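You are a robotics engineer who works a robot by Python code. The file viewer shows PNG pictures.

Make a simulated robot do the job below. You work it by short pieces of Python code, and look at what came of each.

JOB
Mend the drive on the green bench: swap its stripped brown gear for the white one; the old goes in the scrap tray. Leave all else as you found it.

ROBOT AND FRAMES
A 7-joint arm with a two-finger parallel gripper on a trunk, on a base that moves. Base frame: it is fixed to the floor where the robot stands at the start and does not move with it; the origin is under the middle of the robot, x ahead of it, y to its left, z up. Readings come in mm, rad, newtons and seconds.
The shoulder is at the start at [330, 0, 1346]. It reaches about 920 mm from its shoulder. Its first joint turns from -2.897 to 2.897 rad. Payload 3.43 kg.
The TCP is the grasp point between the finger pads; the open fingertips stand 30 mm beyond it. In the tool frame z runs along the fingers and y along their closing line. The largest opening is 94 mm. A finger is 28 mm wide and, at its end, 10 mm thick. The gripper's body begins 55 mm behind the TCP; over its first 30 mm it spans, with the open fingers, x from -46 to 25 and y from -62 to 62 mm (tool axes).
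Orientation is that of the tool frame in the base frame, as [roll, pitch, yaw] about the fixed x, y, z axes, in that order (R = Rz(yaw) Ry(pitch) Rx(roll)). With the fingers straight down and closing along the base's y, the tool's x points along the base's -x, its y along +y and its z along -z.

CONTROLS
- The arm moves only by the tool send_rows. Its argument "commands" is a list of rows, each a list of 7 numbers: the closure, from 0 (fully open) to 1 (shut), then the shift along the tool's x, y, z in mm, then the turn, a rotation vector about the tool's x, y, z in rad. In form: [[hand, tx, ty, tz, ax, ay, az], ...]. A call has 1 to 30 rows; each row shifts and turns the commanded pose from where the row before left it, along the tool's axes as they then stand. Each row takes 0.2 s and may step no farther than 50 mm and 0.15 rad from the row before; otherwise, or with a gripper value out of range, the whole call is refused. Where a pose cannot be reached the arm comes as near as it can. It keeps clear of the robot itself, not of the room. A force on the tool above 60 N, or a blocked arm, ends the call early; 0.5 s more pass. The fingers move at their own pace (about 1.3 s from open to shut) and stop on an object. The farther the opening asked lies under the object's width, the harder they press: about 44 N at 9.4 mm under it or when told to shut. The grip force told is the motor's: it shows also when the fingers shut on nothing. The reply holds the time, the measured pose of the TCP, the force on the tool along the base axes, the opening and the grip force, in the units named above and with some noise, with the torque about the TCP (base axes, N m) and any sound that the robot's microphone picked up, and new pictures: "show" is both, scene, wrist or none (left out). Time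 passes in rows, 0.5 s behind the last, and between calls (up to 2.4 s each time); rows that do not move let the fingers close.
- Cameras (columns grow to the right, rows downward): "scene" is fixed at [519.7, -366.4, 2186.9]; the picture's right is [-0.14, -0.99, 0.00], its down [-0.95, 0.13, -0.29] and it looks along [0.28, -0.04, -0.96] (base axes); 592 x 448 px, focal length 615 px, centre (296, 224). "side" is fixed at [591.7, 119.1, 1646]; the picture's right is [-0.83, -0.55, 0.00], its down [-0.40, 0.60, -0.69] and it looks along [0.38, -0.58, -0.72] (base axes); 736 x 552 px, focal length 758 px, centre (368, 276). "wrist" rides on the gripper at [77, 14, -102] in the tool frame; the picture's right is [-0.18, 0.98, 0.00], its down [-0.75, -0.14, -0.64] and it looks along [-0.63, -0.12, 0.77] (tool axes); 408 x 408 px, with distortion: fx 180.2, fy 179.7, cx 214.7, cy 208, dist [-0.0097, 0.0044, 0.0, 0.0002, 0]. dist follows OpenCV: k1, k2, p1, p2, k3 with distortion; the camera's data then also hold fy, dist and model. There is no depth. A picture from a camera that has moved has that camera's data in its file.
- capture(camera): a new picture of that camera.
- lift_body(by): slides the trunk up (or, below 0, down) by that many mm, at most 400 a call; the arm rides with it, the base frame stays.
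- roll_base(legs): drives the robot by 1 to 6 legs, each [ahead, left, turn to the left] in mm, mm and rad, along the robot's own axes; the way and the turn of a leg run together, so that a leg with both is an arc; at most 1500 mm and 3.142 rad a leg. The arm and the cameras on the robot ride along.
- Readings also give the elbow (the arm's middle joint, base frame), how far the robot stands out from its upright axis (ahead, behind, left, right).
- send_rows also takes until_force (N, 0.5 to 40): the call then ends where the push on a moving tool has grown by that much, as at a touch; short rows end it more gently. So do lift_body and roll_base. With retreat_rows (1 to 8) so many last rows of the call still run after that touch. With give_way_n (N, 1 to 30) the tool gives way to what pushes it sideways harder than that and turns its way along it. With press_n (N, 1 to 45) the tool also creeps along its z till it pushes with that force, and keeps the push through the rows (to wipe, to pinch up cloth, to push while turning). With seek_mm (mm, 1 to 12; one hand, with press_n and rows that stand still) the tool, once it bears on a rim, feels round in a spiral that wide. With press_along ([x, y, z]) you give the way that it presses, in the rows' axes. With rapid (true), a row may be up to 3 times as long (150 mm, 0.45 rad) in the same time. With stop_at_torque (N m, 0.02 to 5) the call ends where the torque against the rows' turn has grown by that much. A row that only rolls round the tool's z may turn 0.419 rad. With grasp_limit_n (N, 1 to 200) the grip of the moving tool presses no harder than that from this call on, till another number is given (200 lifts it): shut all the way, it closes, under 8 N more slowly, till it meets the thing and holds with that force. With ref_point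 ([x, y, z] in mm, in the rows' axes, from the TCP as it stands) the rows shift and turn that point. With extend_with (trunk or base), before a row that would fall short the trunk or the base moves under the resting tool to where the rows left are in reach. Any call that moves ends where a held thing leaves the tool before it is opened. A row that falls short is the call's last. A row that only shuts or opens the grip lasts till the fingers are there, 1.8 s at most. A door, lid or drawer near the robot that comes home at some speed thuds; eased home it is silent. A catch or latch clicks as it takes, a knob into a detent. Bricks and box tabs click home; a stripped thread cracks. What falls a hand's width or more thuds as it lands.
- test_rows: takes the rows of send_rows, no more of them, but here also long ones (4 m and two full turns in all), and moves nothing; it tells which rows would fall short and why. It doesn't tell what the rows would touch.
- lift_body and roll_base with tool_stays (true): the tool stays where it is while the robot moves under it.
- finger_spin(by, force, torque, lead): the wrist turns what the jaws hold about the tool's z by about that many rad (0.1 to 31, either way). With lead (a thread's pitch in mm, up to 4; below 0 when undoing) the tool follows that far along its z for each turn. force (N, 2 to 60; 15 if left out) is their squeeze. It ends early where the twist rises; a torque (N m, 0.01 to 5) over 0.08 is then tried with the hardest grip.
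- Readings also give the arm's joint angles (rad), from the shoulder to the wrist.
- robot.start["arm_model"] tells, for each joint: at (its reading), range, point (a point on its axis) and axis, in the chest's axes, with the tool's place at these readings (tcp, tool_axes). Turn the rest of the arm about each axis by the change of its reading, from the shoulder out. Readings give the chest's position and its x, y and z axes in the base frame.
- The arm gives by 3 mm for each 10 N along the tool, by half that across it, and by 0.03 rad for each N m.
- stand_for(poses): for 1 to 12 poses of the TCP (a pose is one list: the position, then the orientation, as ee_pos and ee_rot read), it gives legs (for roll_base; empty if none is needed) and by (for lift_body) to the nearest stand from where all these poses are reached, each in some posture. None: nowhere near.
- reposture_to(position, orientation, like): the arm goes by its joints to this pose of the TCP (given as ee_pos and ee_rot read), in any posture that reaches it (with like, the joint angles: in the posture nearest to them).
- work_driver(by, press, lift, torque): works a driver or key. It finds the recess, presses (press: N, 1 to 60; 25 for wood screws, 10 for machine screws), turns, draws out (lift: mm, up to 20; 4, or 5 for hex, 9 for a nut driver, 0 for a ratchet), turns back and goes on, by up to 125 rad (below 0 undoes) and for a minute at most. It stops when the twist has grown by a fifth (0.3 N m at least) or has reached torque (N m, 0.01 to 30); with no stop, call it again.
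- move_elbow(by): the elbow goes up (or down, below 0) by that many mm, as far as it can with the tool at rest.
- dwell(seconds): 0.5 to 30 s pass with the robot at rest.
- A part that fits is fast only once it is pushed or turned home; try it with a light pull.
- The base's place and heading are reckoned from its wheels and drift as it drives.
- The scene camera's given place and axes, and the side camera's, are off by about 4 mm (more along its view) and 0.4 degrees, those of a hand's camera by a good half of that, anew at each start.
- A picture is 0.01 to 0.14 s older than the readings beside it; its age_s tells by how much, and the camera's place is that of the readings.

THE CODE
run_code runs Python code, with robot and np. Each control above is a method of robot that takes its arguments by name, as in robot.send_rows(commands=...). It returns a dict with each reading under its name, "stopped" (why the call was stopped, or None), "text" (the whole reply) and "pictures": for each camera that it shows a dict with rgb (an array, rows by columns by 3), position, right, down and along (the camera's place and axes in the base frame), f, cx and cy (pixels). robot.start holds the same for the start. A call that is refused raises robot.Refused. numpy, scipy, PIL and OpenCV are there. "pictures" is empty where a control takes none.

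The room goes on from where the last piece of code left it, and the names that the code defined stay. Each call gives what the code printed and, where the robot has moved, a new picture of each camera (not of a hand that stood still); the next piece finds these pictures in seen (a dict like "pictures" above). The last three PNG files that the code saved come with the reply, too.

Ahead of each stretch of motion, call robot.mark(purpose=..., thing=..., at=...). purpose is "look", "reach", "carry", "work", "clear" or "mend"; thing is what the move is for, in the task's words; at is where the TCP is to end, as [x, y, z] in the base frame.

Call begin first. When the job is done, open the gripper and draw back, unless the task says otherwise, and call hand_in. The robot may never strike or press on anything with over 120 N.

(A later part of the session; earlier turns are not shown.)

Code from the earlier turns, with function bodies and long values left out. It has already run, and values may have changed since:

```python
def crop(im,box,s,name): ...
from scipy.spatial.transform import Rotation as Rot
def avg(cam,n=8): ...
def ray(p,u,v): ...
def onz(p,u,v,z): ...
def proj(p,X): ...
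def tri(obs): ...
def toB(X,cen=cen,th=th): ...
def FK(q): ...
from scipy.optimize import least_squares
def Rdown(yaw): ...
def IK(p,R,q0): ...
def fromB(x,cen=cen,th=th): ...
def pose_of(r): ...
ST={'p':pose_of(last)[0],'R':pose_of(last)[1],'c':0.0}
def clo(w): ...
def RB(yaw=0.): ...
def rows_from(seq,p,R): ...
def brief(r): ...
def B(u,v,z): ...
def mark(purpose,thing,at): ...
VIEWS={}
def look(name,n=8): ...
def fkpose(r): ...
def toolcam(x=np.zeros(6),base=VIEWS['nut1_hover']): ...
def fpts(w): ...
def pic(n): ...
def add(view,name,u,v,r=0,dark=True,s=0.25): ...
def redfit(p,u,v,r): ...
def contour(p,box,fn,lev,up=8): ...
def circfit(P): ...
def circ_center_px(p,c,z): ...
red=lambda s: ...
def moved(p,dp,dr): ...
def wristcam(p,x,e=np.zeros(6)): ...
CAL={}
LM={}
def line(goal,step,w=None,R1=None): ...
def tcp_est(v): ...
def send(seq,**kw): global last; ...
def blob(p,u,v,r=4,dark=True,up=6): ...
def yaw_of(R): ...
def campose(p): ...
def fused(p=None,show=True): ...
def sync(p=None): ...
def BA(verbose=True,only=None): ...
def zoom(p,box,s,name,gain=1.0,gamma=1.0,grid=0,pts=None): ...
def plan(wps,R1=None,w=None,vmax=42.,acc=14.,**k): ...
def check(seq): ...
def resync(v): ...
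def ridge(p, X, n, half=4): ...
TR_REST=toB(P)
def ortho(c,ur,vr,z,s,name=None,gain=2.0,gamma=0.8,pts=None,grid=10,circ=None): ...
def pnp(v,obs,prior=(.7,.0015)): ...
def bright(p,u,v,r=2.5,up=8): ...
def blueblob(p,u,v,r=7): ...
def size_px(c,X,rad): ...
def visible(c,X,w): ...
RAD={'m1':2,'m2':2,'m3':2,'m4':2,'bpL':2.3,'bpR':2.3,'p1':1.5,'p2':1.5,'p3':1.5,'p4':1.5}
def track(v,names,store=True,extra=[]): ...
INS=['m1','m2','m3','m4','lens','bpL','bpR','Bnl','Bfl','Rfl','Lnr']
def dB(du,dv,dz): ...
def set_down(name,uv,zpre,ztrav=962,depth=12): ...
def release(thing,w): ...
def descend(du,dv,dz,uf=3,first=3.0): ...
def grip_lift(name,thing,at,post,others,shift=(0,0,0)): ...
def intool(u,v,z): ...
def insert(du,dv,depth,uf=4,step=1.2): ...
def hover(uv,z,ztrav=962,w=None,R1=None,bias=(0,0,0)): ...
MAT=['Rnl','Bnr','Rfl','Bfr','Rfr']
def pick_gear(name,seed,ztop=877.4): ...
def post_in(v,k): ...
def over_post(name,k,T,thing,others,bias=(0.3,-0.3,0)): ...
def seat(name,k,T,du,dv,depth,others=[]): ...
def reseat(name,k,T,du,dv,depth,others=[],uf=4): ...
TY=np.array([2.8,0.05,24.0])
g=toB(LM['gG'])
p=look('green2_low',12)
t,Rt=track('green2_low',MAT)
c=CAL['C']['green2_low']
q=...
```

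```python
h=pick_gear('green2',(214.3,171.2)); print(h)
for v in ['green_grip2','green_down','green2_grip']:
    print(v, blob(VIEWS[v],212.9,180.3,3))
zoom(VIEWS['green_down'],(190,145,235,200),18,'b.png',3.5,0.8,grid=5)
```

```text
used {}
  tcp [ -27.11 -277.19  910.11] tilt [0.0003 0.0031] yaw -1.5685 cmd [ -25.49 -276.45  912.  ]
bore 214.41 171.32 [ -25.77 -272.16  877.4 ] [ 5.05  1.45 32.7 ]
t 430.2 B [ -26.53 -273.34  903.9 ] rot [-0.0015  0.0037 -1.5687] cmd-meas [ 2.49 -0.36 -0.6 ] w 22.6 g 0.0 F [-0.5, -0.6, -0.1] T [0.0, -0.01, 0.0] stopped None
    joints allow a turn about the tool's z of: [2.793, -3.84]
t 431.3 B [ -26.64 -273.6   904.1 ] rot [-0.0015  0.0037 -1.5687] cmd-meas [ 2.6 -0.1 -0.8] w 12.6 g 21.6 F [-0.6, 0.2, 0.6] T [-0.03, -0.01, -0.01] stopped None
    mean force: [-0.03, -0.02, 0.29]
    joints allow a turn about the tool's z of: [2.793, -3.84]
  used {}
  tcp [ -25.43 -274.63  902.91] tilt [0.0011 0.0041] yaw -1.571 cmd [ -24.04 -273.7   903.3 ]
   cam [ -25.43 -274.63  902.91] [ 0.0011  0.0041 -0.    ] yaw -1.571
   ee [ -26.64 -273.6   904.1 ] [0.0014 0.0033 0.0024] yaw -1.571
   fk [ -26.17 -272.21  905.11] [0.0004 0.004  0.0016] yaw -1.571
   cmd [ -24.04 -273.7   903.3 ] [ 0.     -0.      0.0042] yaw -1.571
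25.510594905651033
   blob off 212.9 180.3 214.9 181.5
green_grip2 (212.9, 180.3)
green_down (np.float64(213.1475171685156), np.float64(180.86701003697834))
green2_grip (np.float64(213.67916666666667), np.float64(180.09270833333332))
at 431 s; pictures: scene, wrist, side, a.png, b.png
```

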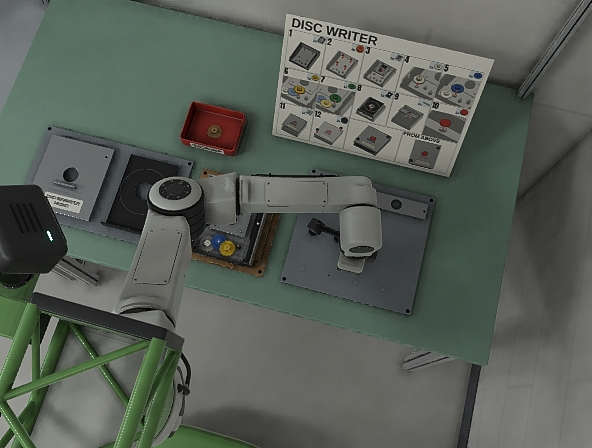

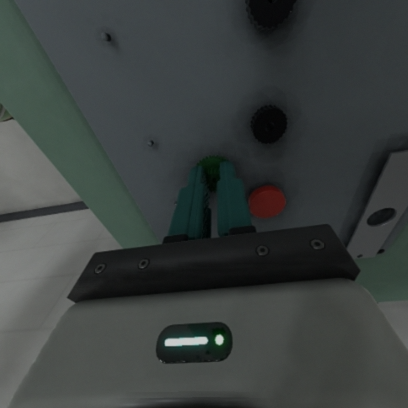

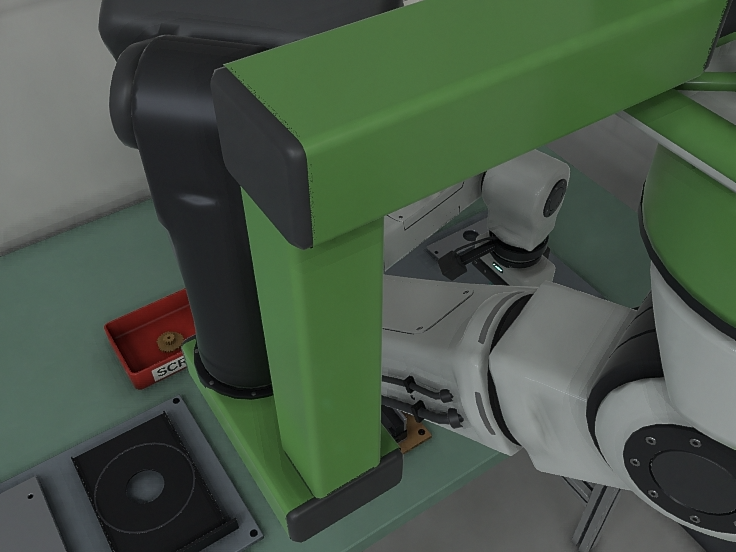

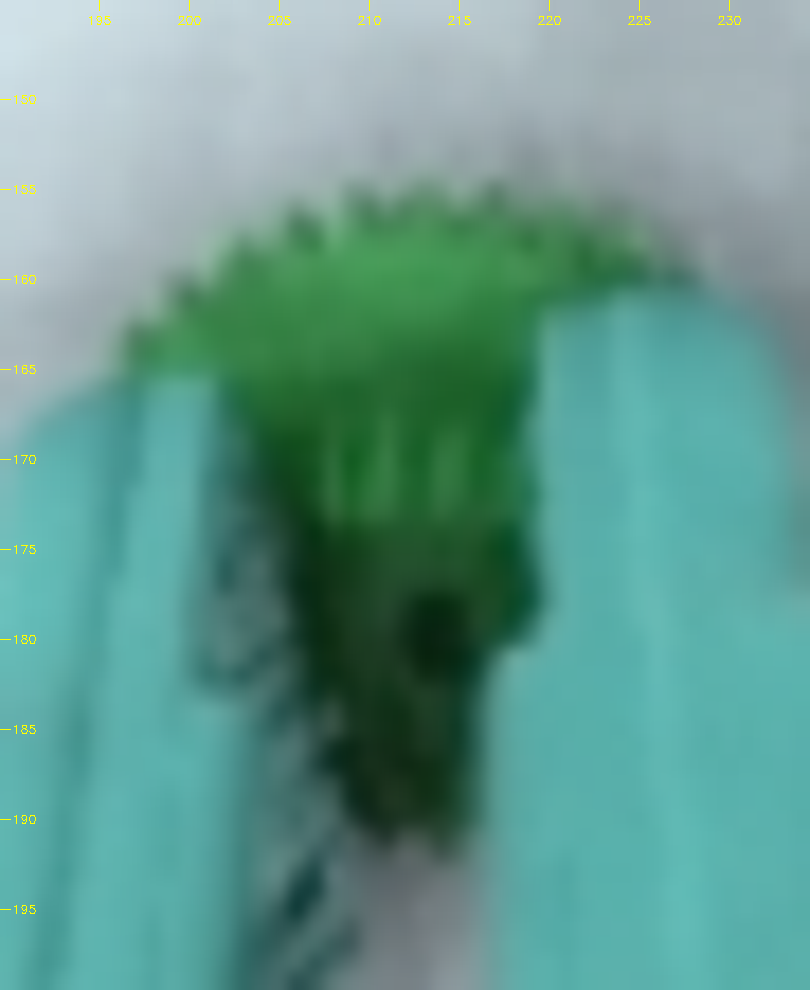

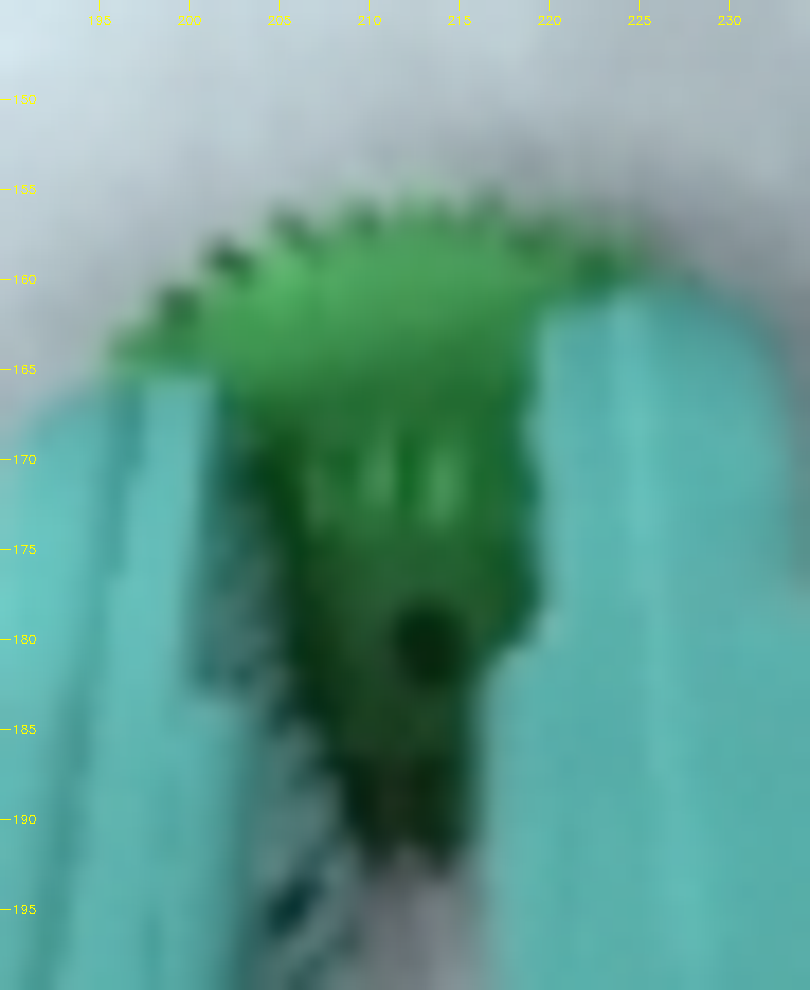

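```python
def lk(pa,pb,pt,guess=None,r=9):
    import cv2
    A=cv2.cvtColor(np.clip(pa['rgb'],0,255).astype(np.float32),cv2.COLOR_RGB2GRAY); Bq=cv2.cvtColor(np.clip(pb['rgb'],0,255).astype(np.float32),cv2.COLOR_RGB2GRAY)
    ta=cv2.getRectSubPix(A,(2*r+1,2*r+1),(float(pt[0]),float(pt[1]))); ta=(ta-ta.mean())/ta.std()
    def f(q):
        tb=cv2.getRectSubPix(Bq,(2*r+1,2*r+1),(float(q[0]),float(q[1]))); return ((tb-tb.mean())/tb.std()-ta).ravel()
    g=np.array(pt if guess is None else guess,float)
    best=min(((np.sum(f(g+[i,j])**2),i,j) for i in range(-6,7) for j in range(-6,7)))
    s=least_squares(f,g+best[1:],diff_step=None,jac=lambda q:np.c_[(f(q+[.25,0])-f(q-[.25,0]))*2,(f(q+[0,.25])-f(q-[0,.25]))*2])
    return s.x,np.sqrt(np.mean(s.fun**2))
pa,pb=VIEWS['green_down'],VIEWS['green2_grip']
ca=CAL['C'].get('green_down') or wristcam(pa,CAL['w'])
obs=[]
for pt,z,r in [((104,33),870,7),((150,142.5),870,6),((270.5,123.5),878,22),((268,202),880,21),((384,217),877,16),((270,12),876,11)]:
    q,e=lk(pa,pb,pt,r=r); X=onz(ca,pt[0]+.5,pt[1]+.5,z); obs.append((X,q[0],q[1],.25)); print(pt,q.round(2),round(e,2))
pnp('green2_grip',obs,(2,.002))
CAL['C'].setdefault('green_down',ca)
ta,Ra=tcp_est('green_down'); tb,Rb=tcp_est('green2_grip'); print(toB(ta),toB(tb),toB(tb)-toB(ta))
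dz=tb[2]-ta[2]
print(intool(213.1,180.6,24.02),intool(213.6,179.85,24.02+dz))
```

```text
(104, 33) [105.71  36.15] 0.16
(150, 142.5) [150.83 142.74] 0.3
(270.5, 123.5) [268.33 124.14] 0.12
(268, 202) [266.76 201.31] 0.2
(384, 217) [380.76 215.83] 0.11
(270, 12) [267.19  16.07] 0.26
pnp green2_grip [0.4073, 0.6096, 0.0665, -0.0008, -0.0008, 0.002] max res px 0.28
[ -25.79897813 -275.05749345  900.30630752] [ -25.0295024  -273.98417557  902.99076005] [0.76947573 1.07331787 2.68445253]
[ 1.58411084 -0.28252257 24.02      ] [ 0.60909492 -0.06591284 26.70445253]
at 431 s; pictures: none, as the robot has not moved
```

```python
TG=np.array([0.9,0.0,26.7])
ST['p']=ST['p']+dB(-0.6,0,0)
err=over_post('green2','p4',TG,'green gear',['p2','p3','p1'],bias=(0.6,0.3,-1.5))
```

```text
13 every row is in reach
t 434.3 B [-59.29 -28.71 928.5 ] rot [-0.0015  0.0037 -1.5687] cmd-meas [ 0.47 -1.89  0.23] w 12.6 g 21.2 F [-0.5, 0.6, 0.6] T [0.02, -0.01, 0.0] stopped None
    joints allow a turn about the tool's z of: [2.094, -4.014]
pnp green2_near [-0.5147, 1.4688, -0.5083, 0.0006, -0.0001, 0.0004] max res px 5.05
pnp green2_near [-0.6256, 1.8819, -0.025, 0.0007, 0.0003, 0.0001] max res px 0.4
  used {'m1': [-0.3, -0.2], 'm2': [-0.3, -0.3], 'm3': [-0.3, 0.1], 'm4': [0.4, 0.2], 'lens': [0.2, 0.0], 'bpR': [-0.1, -0.1], 'p2': [-0.0, -0.0], 'p3': [0.1, 0.3]}
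  tcp [-58.39 -30.1  927.28] tilt [0.0013 0.0046] yaw -1.5688 cmd [-58.81 -30.61 928.73]
post [ 0.11 -0.85 37.76] err [-0.79 -0.85 11.06]
at 434 s; pictures: scene, wrist, side, a.png
```

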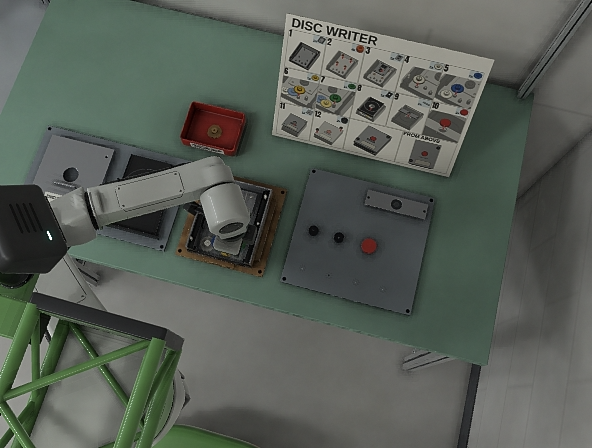

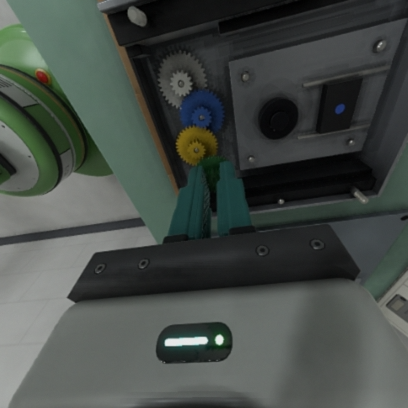

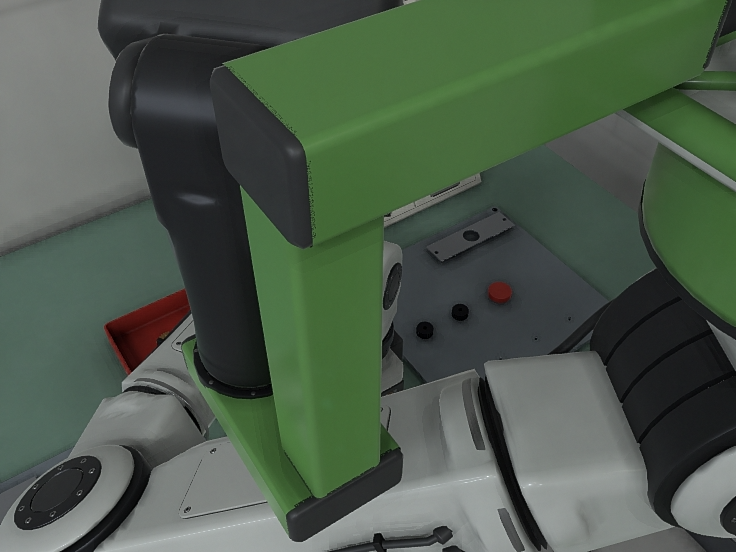

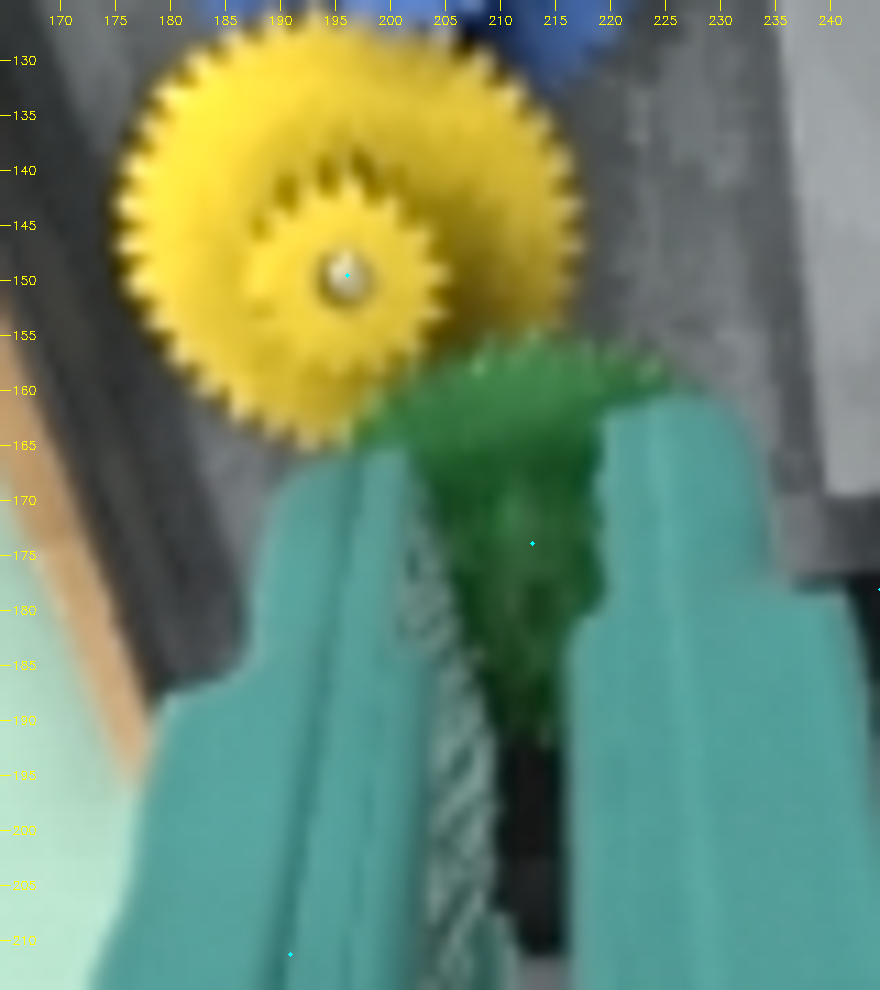

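```python
mark('work','green gear',B(-59.4,-30.9,916.2))
err,t=seat('green2','p4',TG,-0.3,-0.8,1.3,['p2','p3','p1'])
```

```text
t 435.4 B [-59.65 -31.47 929.4 ] rot [-0.0005  0.0041 -1.5687] cmd-meas [ 0.53  0.06 -1.97] w 12.6 g 22.0 F [0.4, -0.3, -0.8] T [0.01, 0.01, 0.01] stopped None
    joints allow a turn about the tool's z of: [2.094, -4.014]
pnp green2_in [-0.4416, 0.4785, -0.6999, 0.0002, 0.0001, -0.0] max res px 0.44
pnp green2_in [-0.324, 0.425, -0.9433, -0.0001, -0.0001, -0.0005] max res px 1.15
  used {'m1': [-0.6, -0.1], 'm2': [-0.3, -0.3], 'm3': [-0.2, -0.2], 'm4': [0.4, 0.3], 'lens': [-0.0, 0.1], 'bpR': [-0.1, 0.1], 'p2': [0.2, 0.2], 'p3': [-0.2, 0.0], 'p1': [1.2, -0.3]}
  tcp [-58.77 -31.08 927.32] tilt [-0.      0.0036] yaw -1.5694 cmd [-59.11 -31.41 927.43]
post [ 1.13 -0.52 37.79] err [ 0.23 -0.52 11.09]
at 435 s; pictures: scene, wrist, side, a.png
```

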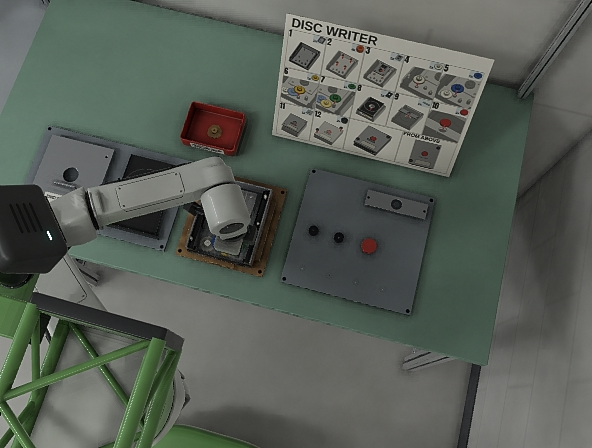

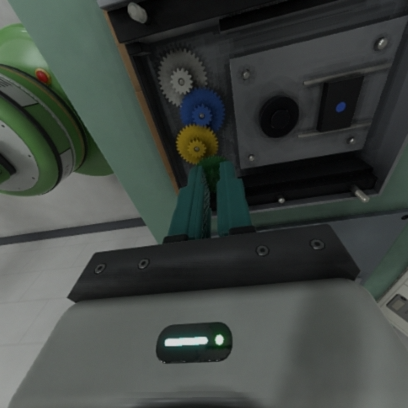

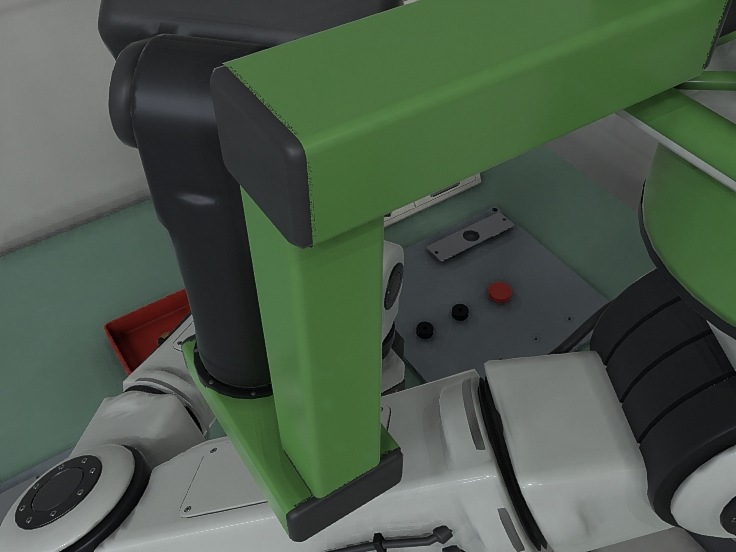

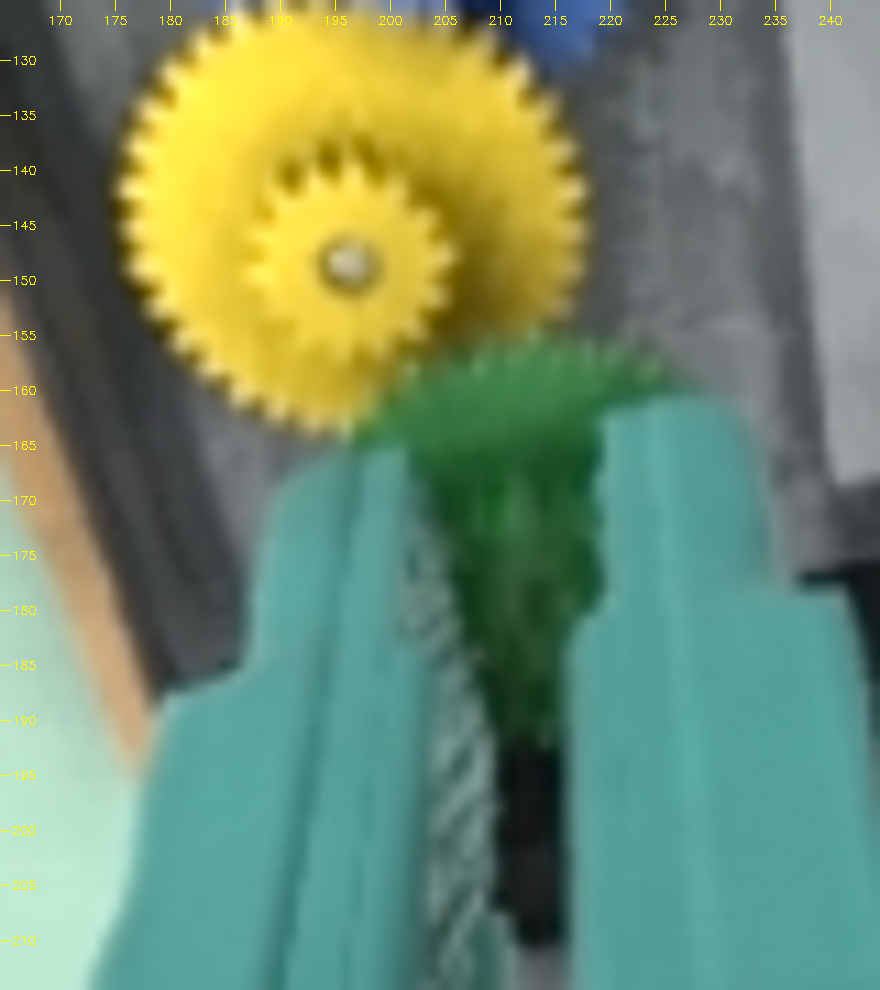

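```python
err,t=seat('green2','p4',TG,-0.1,0.1,14,['p2','p3','p1'])
```

```text
t 438.7 B [-59.26 -30.33 918.1 ] rot [-0.0005  0.0041 -1.5687] cmd-meas [ 0.05 -0.98  0.  ] w 12.6 g 21.4 F [-0.5, -0.5, 1.3] T [-0.04, 0.03, 0.05] stopped stopped in row 13: the force on the tool changed by as much as was asked; the commanded pose now lies on the row's line, as far along as the tool got
    joints allow a turn about the tool's z of: [2.094, -4.189]
    stopped in row 13: the force on the tool changed by as much as was asked; the commanded pose now lies on the row's line, as far along as the tool got
pnp green2_in [0.3074, 0.2233, 1.2378, -0.0007, -0.0006, -0.0015] max res px 1.85
pnp green2_in [0.2076, 0.185, 1.3086, -0.0005, -0.0001, -0.0009] max res px 0.82
  used {'m1': [-0.1, -0.8], 'm2': [0.1, 0.1], 'm3': [-0.2, 0.4], 'm4': [0.3, 0.1], 'lens': [0.1, -0.0], 'bpR': [-0.1, -0.0], 'p2': [-0.2, -0.1], 'p3': [-0.0, 0.3]}
  tcp [-59.3  -31.3  916.36] tilt [0.001  0.0052] yaw -1.5684 cmd [-59.21 -31.31 918.1 ]
post [ 1.31  0.03 26.83] err [0.41 0.03 0.13]
at 439 s; pictures: scene, wrist, side, a.png
```

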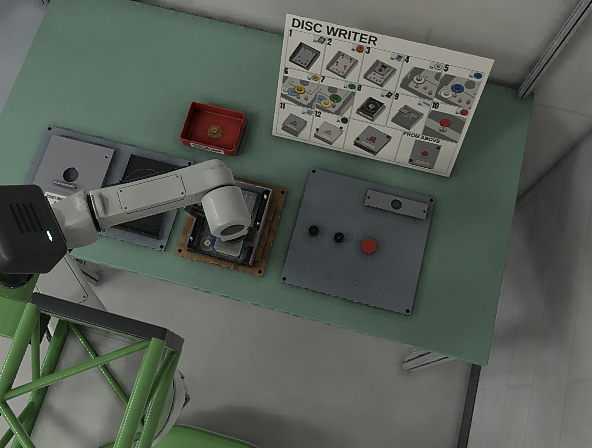

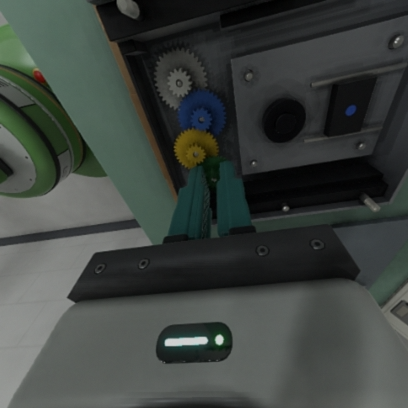

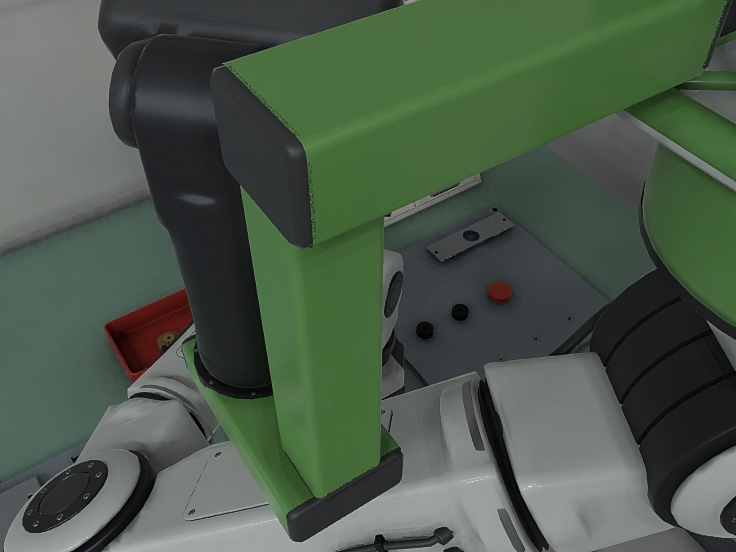

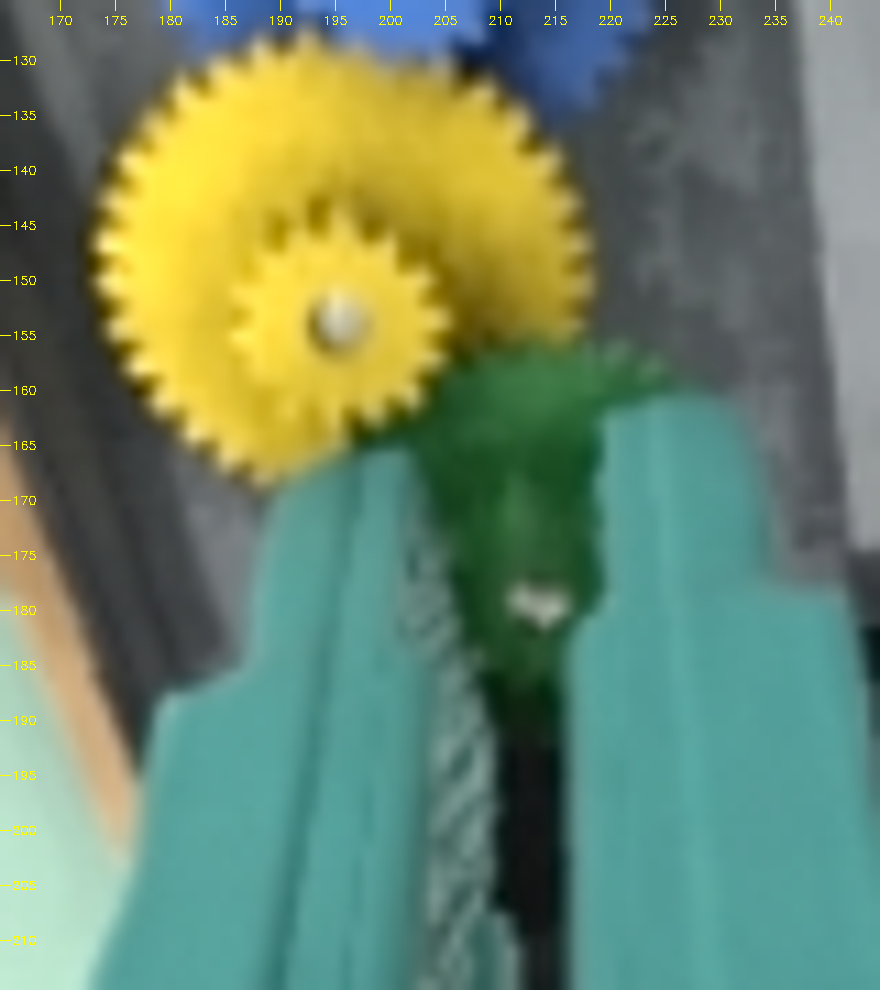

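```python
ST['p'][2]=t[2]+0.8
release('green gear',21)
p=look('green2_rel',16); t,Rt=track('green2_rel',INS+['p1','p2','p3'])
zoom(p,(145,40,250,205),6,'a.png',2.4,0.8,grid=10,pts=proj(CAL['C']['green2_rel'],[LM[k] for k in ('p1','p2','p3','p4')])-.5)
zoom(VIEWS['green_grip'],(145,40,250,205),6,'b.png',2.4,0.8,grid=10)
from PIL import Image
ims=[np.clip((VIEWS[v]['rgb']/255.*2.0),0,1)**0.8*255 for v in ('tr_grip','tr_lift','tr_down','tr_released')]
Image.fromarray(np.vstack([np.hstack(ims[:2]),np.hstack(ims[2:])]).astype(np.uint8)).resize((1428,1428),Image.BICUBIC).save('c.png')
print([v for v in VIEWS if v.startswith('tr')], TR_REST, [v for v in CAL['C'] if v.startswith('tr')])
```

```text
t 439.4 B [-59.02 -30.12 917.7 ] rot [-0.0009  0.0051 -1.5687] cmd-meas [-0.19 -1.19 -0.54] w 21.5 g 0.0 F [0.7, 0.7, 0.0] T [0.01, -0.02, -0.01] stopped None
    mean force: [-0.52, 0.04, 0.32]
    joints allow a turn about the tool's z of: [2.094, -4.189]
pnp green2_rel [0.3273, 0.1354, 1.0073, -0.0004, -0.0006, -0.0017] max res px 0.37
pnp green2_rel [0.3847, 0.1342, 0.8278, -0.0007, -0.0002, -0.0017] max res px 0.43
  used {'m1': [-0.1, -0.3], 'm3': [-0.4, -0.0], 'm4': [-0.0, 0.0], 'lens': [0.2, 0.2], 'bpR': [-0.0, 0.4], 'p1': [0.3, -0.3], 'p2': [0.2, 0.0], 'p3': [-0.4, -0.1]}
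  tcp [-58.94 -31.05 915.49] tilt [0.0011 0.0052] yaw -1.5691 cmd [-59.21 -31.31 917.16]
['tr_low', 'tr_grip', 'tr_lift', 'tr_over', 'tr_down', 'tr_released'] [-86.38928778 212.82694449 910.68735403] ['tr_grip', 'tr_lift', 'tr_low']
at 439 s; pictures: scene, wrist, side, a.png, b.png, c.png
```

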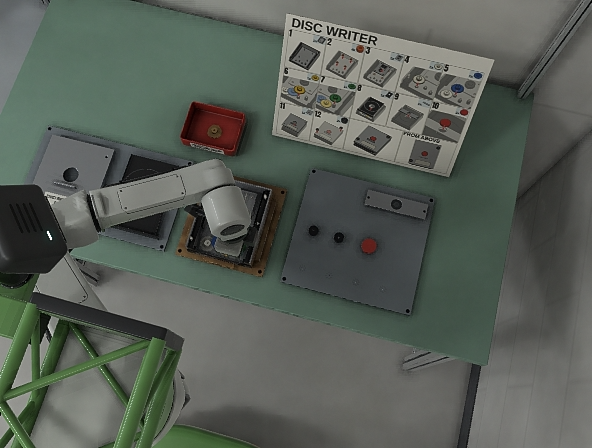

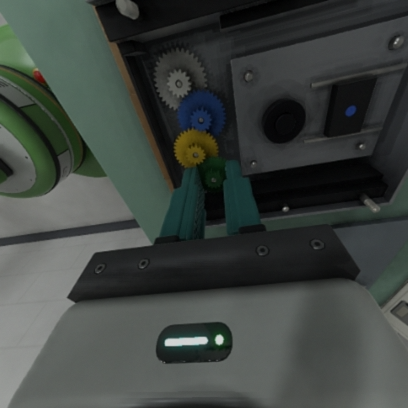

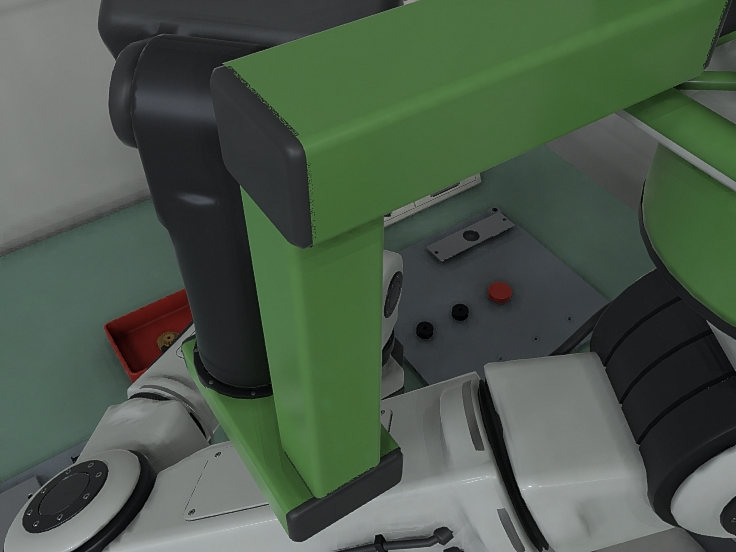

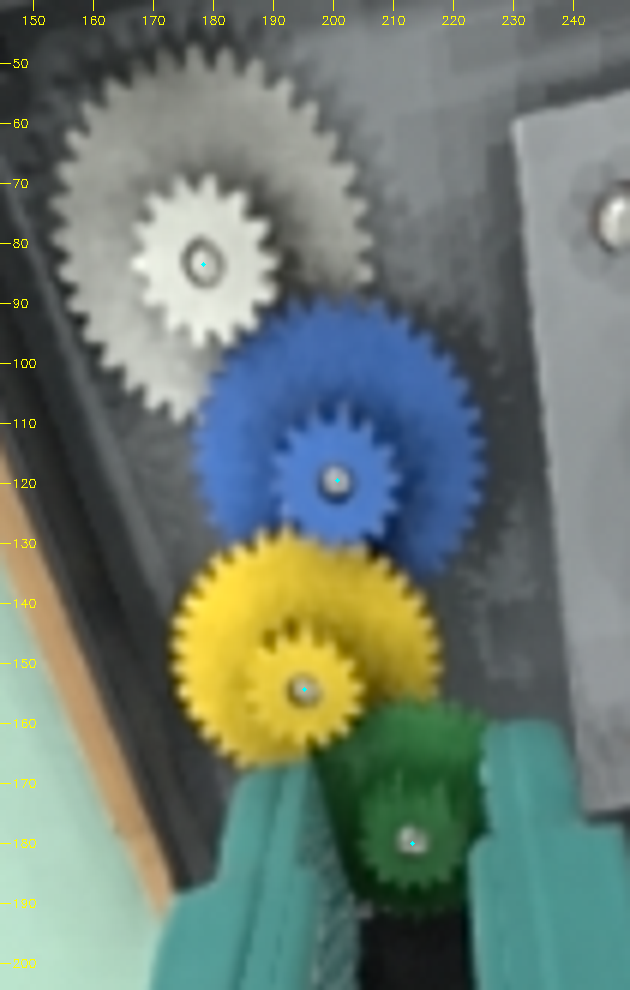

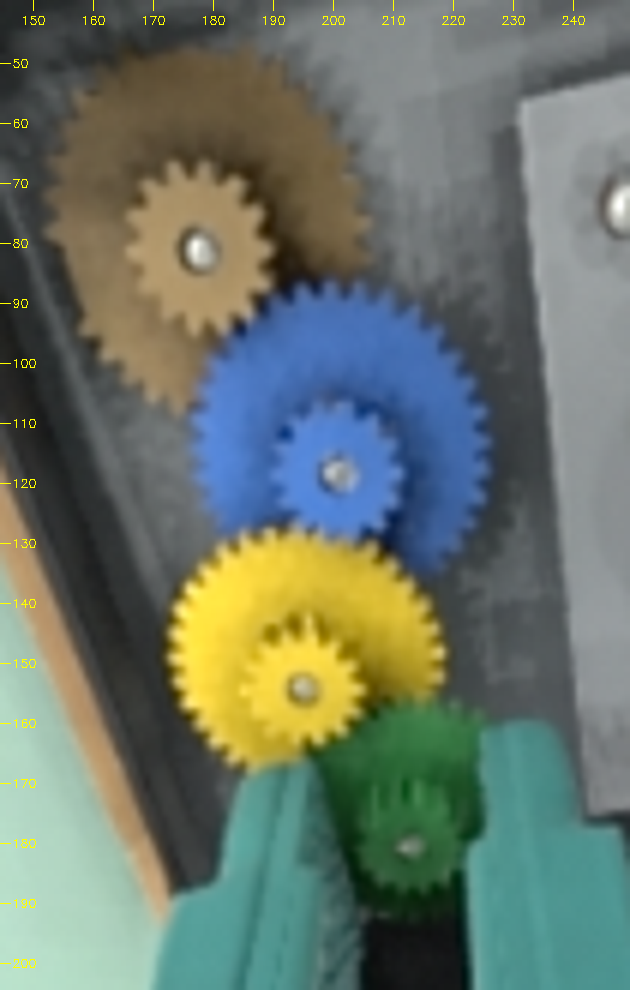

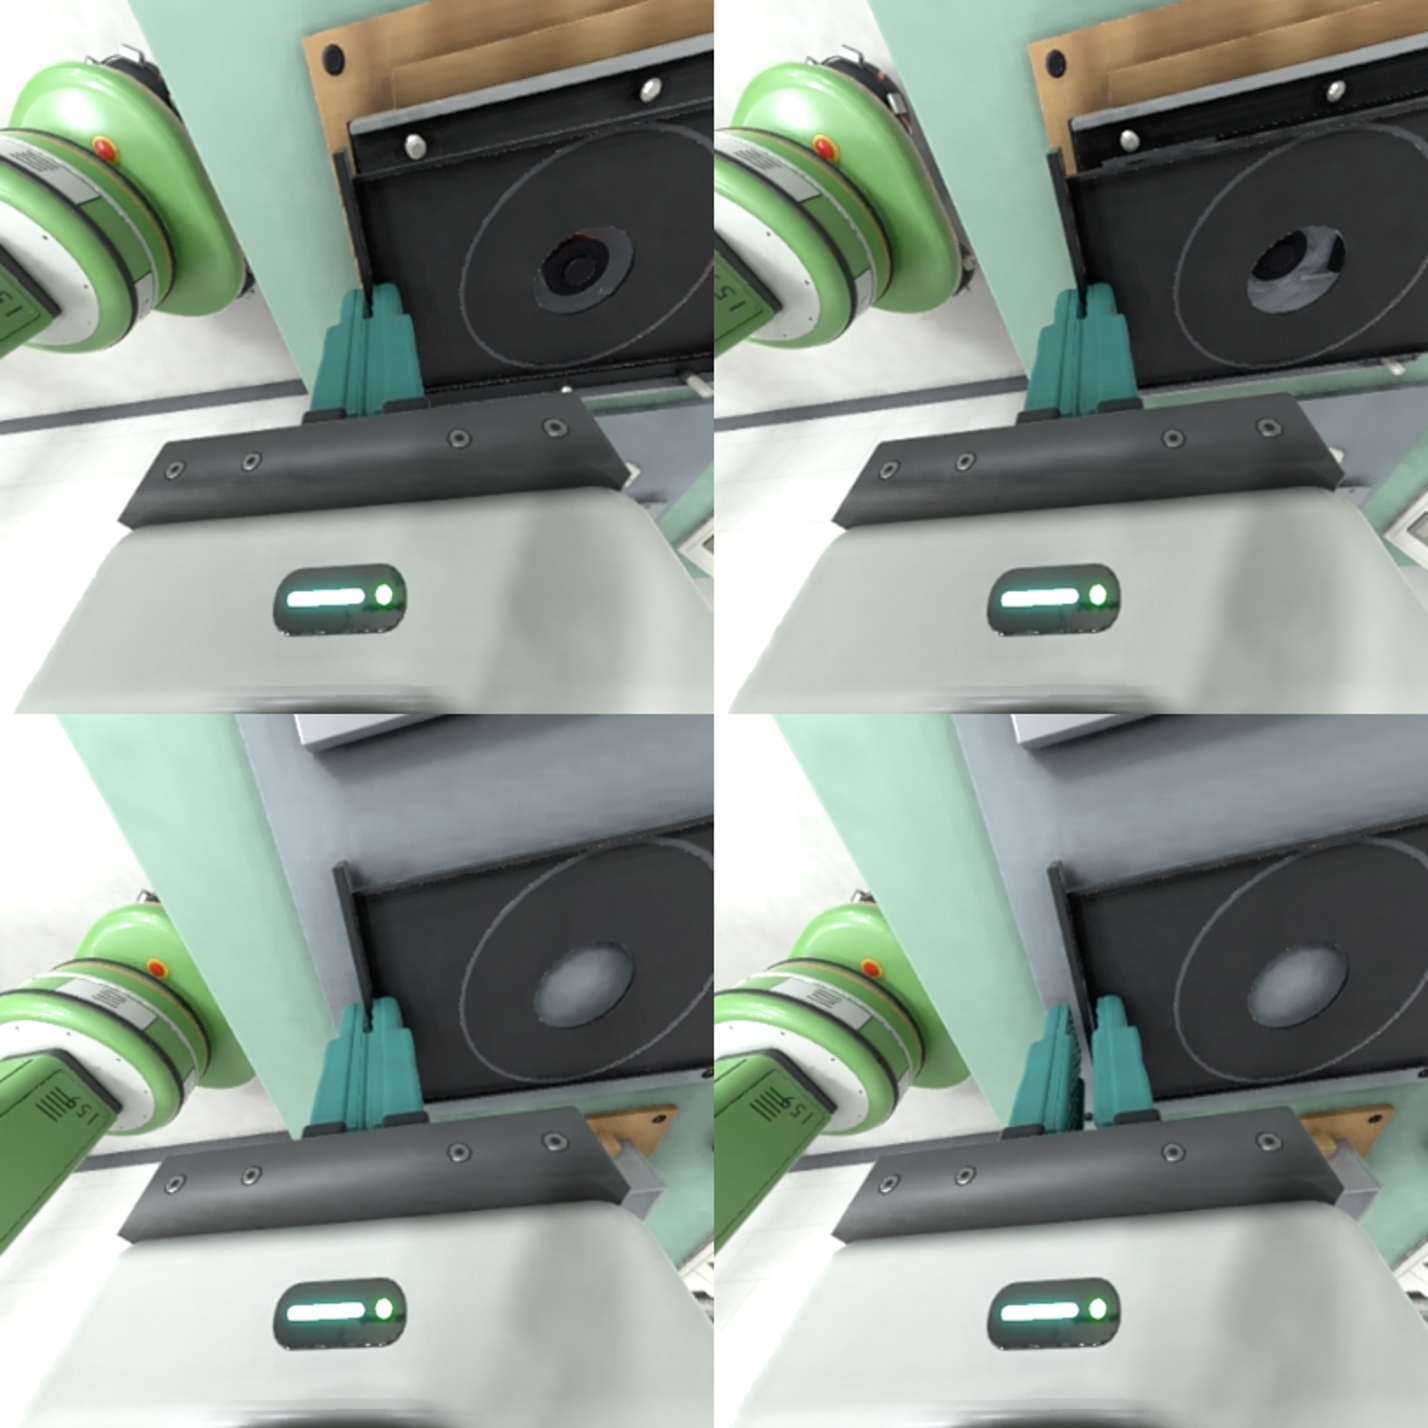

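```python
mark('reach','disc tray',B(*TR_REST))
hover(TR_REST[:2],922,ztrav=965,w=15)
p=look('tr2_low',12); fused(p)
zoom(p,(150,0,408,240),4,'a.png',2.6,0.8,grid=20)
zoom(VIEWS['tr_released'],(150,0,408,240),4,'b.png',2.6,0.8,grid=20)
```

```text
12 every row is in reach
t 442.3 B [-87.58 213.55 921.5 ] rot [-0.0033 -0.0007 -1.5677] cmd-meas [ 1.19 -0.72  0.5 ] w 15.1 g 0.0 F [0.6, -0.4, -0.3] T [0.02, -0.03, -0.03] stopped None
    joints allow a turn about the tool's z of: [1.571, -4.887]
   cam [-85.68 212.99 920.28] [-0.0019  0.0038  0.    ] yaw -1.5683
   ee [-87.58 213.55 921.5 ] [-0.0025  0.0017  0.0006] yaw -1.5683
   fk [-86.76 216.1  921.98] [-0.0014  0.0025  0.001 ] yaw -1.5683
   cmd [-86.39 212.83 922.  ] [ 0.     -0.      0.0015] yaw -1.5683
at 442 s; pictures: scene, wrist, side, a.png, b.png
```

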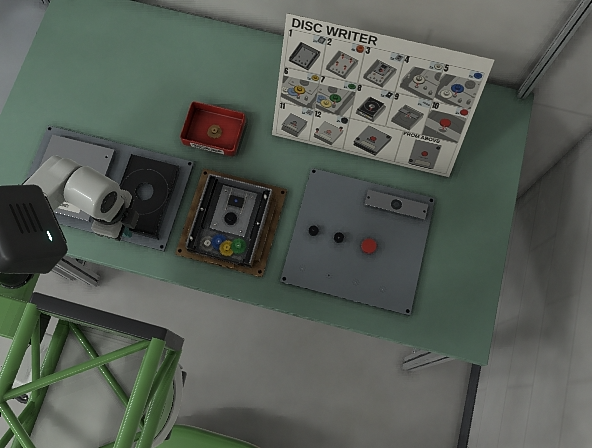

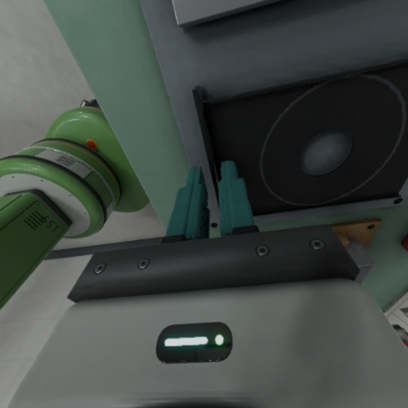

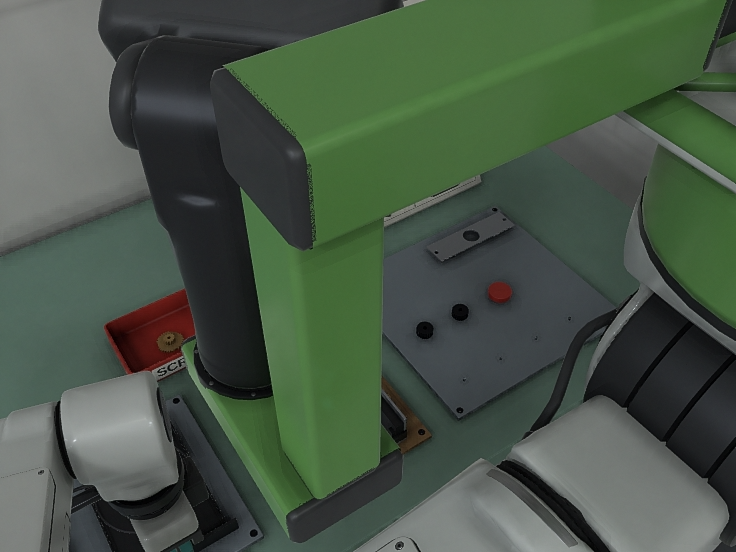

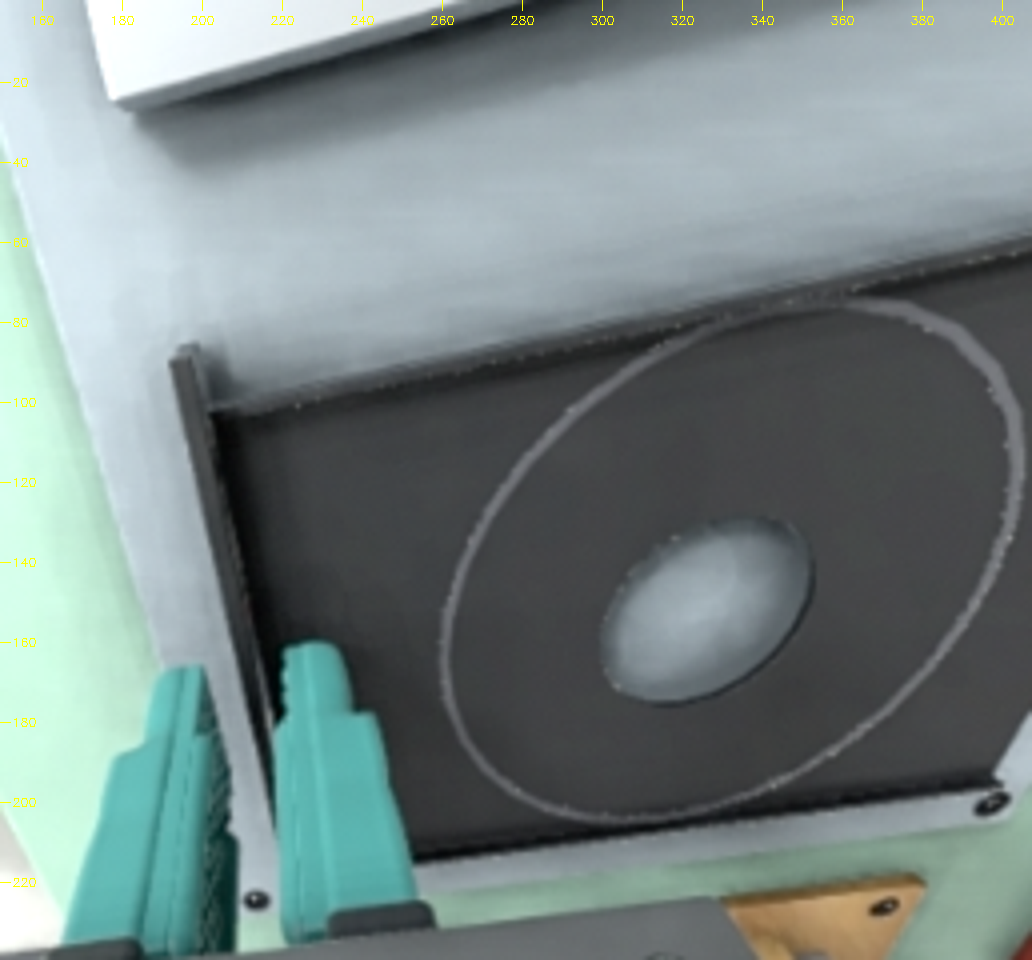

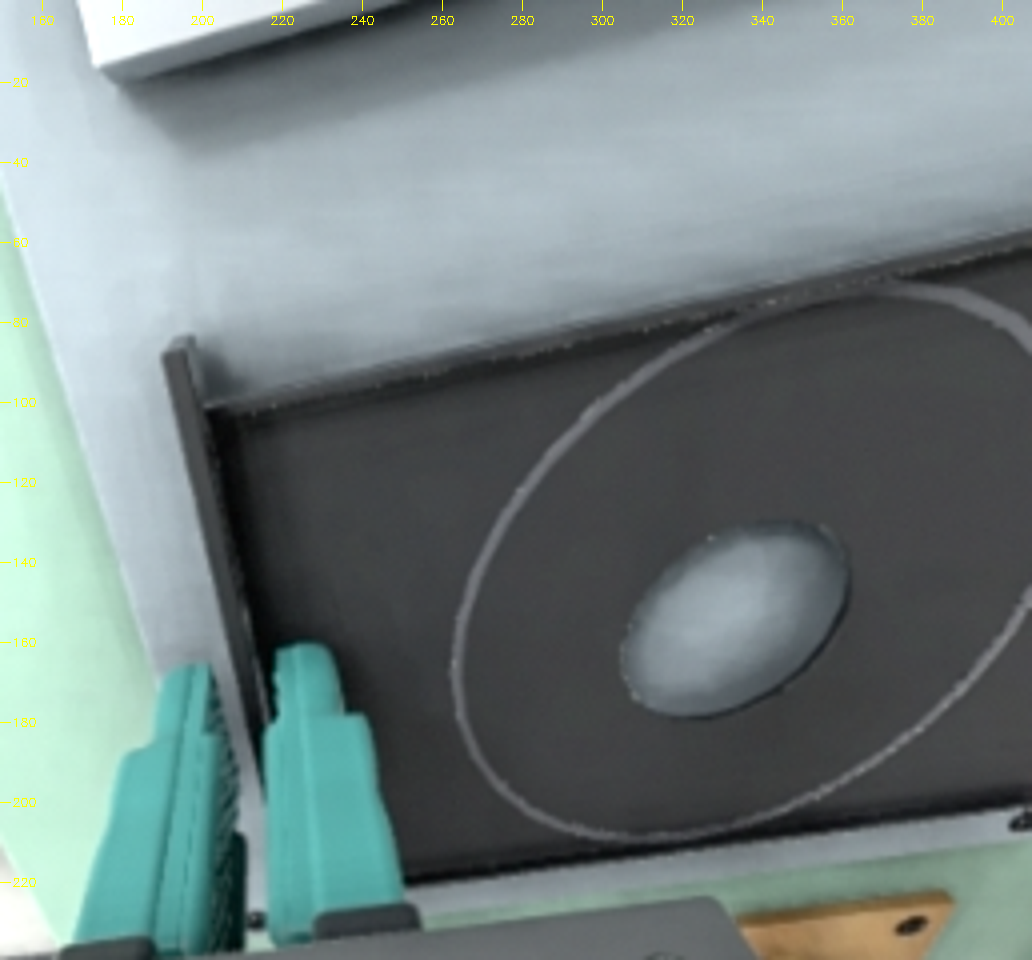

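```python
import cv2
from scipy.ndimage import map_coordinates, gaussian_filter
def gray(p): return gaussian_filter(np.asarray(p['rgb'],float).mean(2),0.6)
def rel(va,vb,feats,prior=(2,.003),search=4,verbose=True):
    pa,pb=VIEWS[va],VIEWS[vb]
    if va not in CAL['C']: CAL['C'][va]=wristcam(pa,CAL['w'])
    ca=CAL['C'][va]; cb=wristcam(pb,CAL['w']); A,Bq=gray(pa),gray(pb)
    for it in range(2):
        obs=[]; info=[]
        for pt,z,r in feats:
            rx,ry=(r,r) if np.isscalar(r) else r
            gx,gy=np.meshgrid(np.arange(-rx,rx+1)+pt[0],np.arange(-ry,ry+1)+pt[1]); gx,gy=gx.ravel(),gy.ravel()
            ta=map_coordinates(A,[gy,gx],order=1); ta=(ta-ta.mean())/ta.std()
            W=np.array([onz(ca,a+.5,b+.5,z) for a,b in zip(gx,gy)]); Q=proj(cb,W)-.5
            X=onz(ca,pt[0]+.5,pt[1]+.5,z); q0=proj(cb,X)-.5
            def f(d):
                tb=map_coordinates(Bq,[Q[:,1]+d[1],Q[:,0]+d[0]],order=1,mode='nearest'); return (tb-tb.mean())/(tb.std()+1e-9)-ta
            S=search if it==0 else 2
            best=min((np.sum(f((i,j))**2),i,j) for i in range(-S,S+1) for j in range(-S,S+1))
            s=least_squares(f,np.array(best[1:],float),jac=lambda q:np.c_[(f(q+[.25,0])-f(q-[.25,0]))*2,(f(q+[0,.25])-f(q-[0,.25]))*2])
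            e=np.sqrt(np.mean(s.fun**2)); q=q0+s.x
            if e<0.65: obs.append((X,q[0],q[1],.25))
            info.append((pt,s.x.round(2).tolist(),round(e,2)))
        pnp(vb,obs,prior); cb=CAL['C'][vb]
    if verbose: print(info)
    ta,Ra=tcp_est(va); tb,Rb=tcp_est(vb); d=toB(ta)-toB(tb)
    rv=Rot.from_matrix(Rb.T@Ra).as_rotvec()
    print('to ref (du,dv,dz)',d.round(2),'rot (tool)',rv.round(4),'ref',toB(ta).round(2),'cur',toB(tb).round(2))
    return d,rv
TRF=[((194,87),886,7),((333,154),877.4,(31,27)),((177,16),884,8),((377,231),867.5,6),((214,103),881,8),((300,205),877.4,(26,7)),((268,160),877.4,(8,25))]
d,rv=rel('tr_released','tr2_low',TRF)
```

```text
pnp tr2_low [-0.6103, 0.1212, -1.0259, -0.0012, 0.0007, 0.0006] max res px 0.5
pnp tr2_low [-0.586, 0.1018, -0.9353, -0.001, 0.001, 0.0005] max res px 0.46
[((194, 87), [0.18, -0.18], np.float64(0.08)), ((333, 154), [0.26, 0.26], np.float64(0.11)), ((177, 16), [0.08, 0.02], np.float64(0.11)), ((377, 231), [-0.04, -0.07], np.float64(0.17)), ((214, 103), [-0.44, 0.1], np.float64(0.12)), ((300, 205), [-0.0, -0.32], np.float64(0.23)), ((268, 160), [-0.01, -0.11], np.float64(0.19))]
to ref (du,dv,dz) [-0.68 -2.03 -9.87] rot (tool) [-0.0036  0.0034  0.0027] ref [-86.96 210.68 909.59] cur [-86.27 212.71 919.46]
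at 442 s; pictures: none, as the robot has not moved
```

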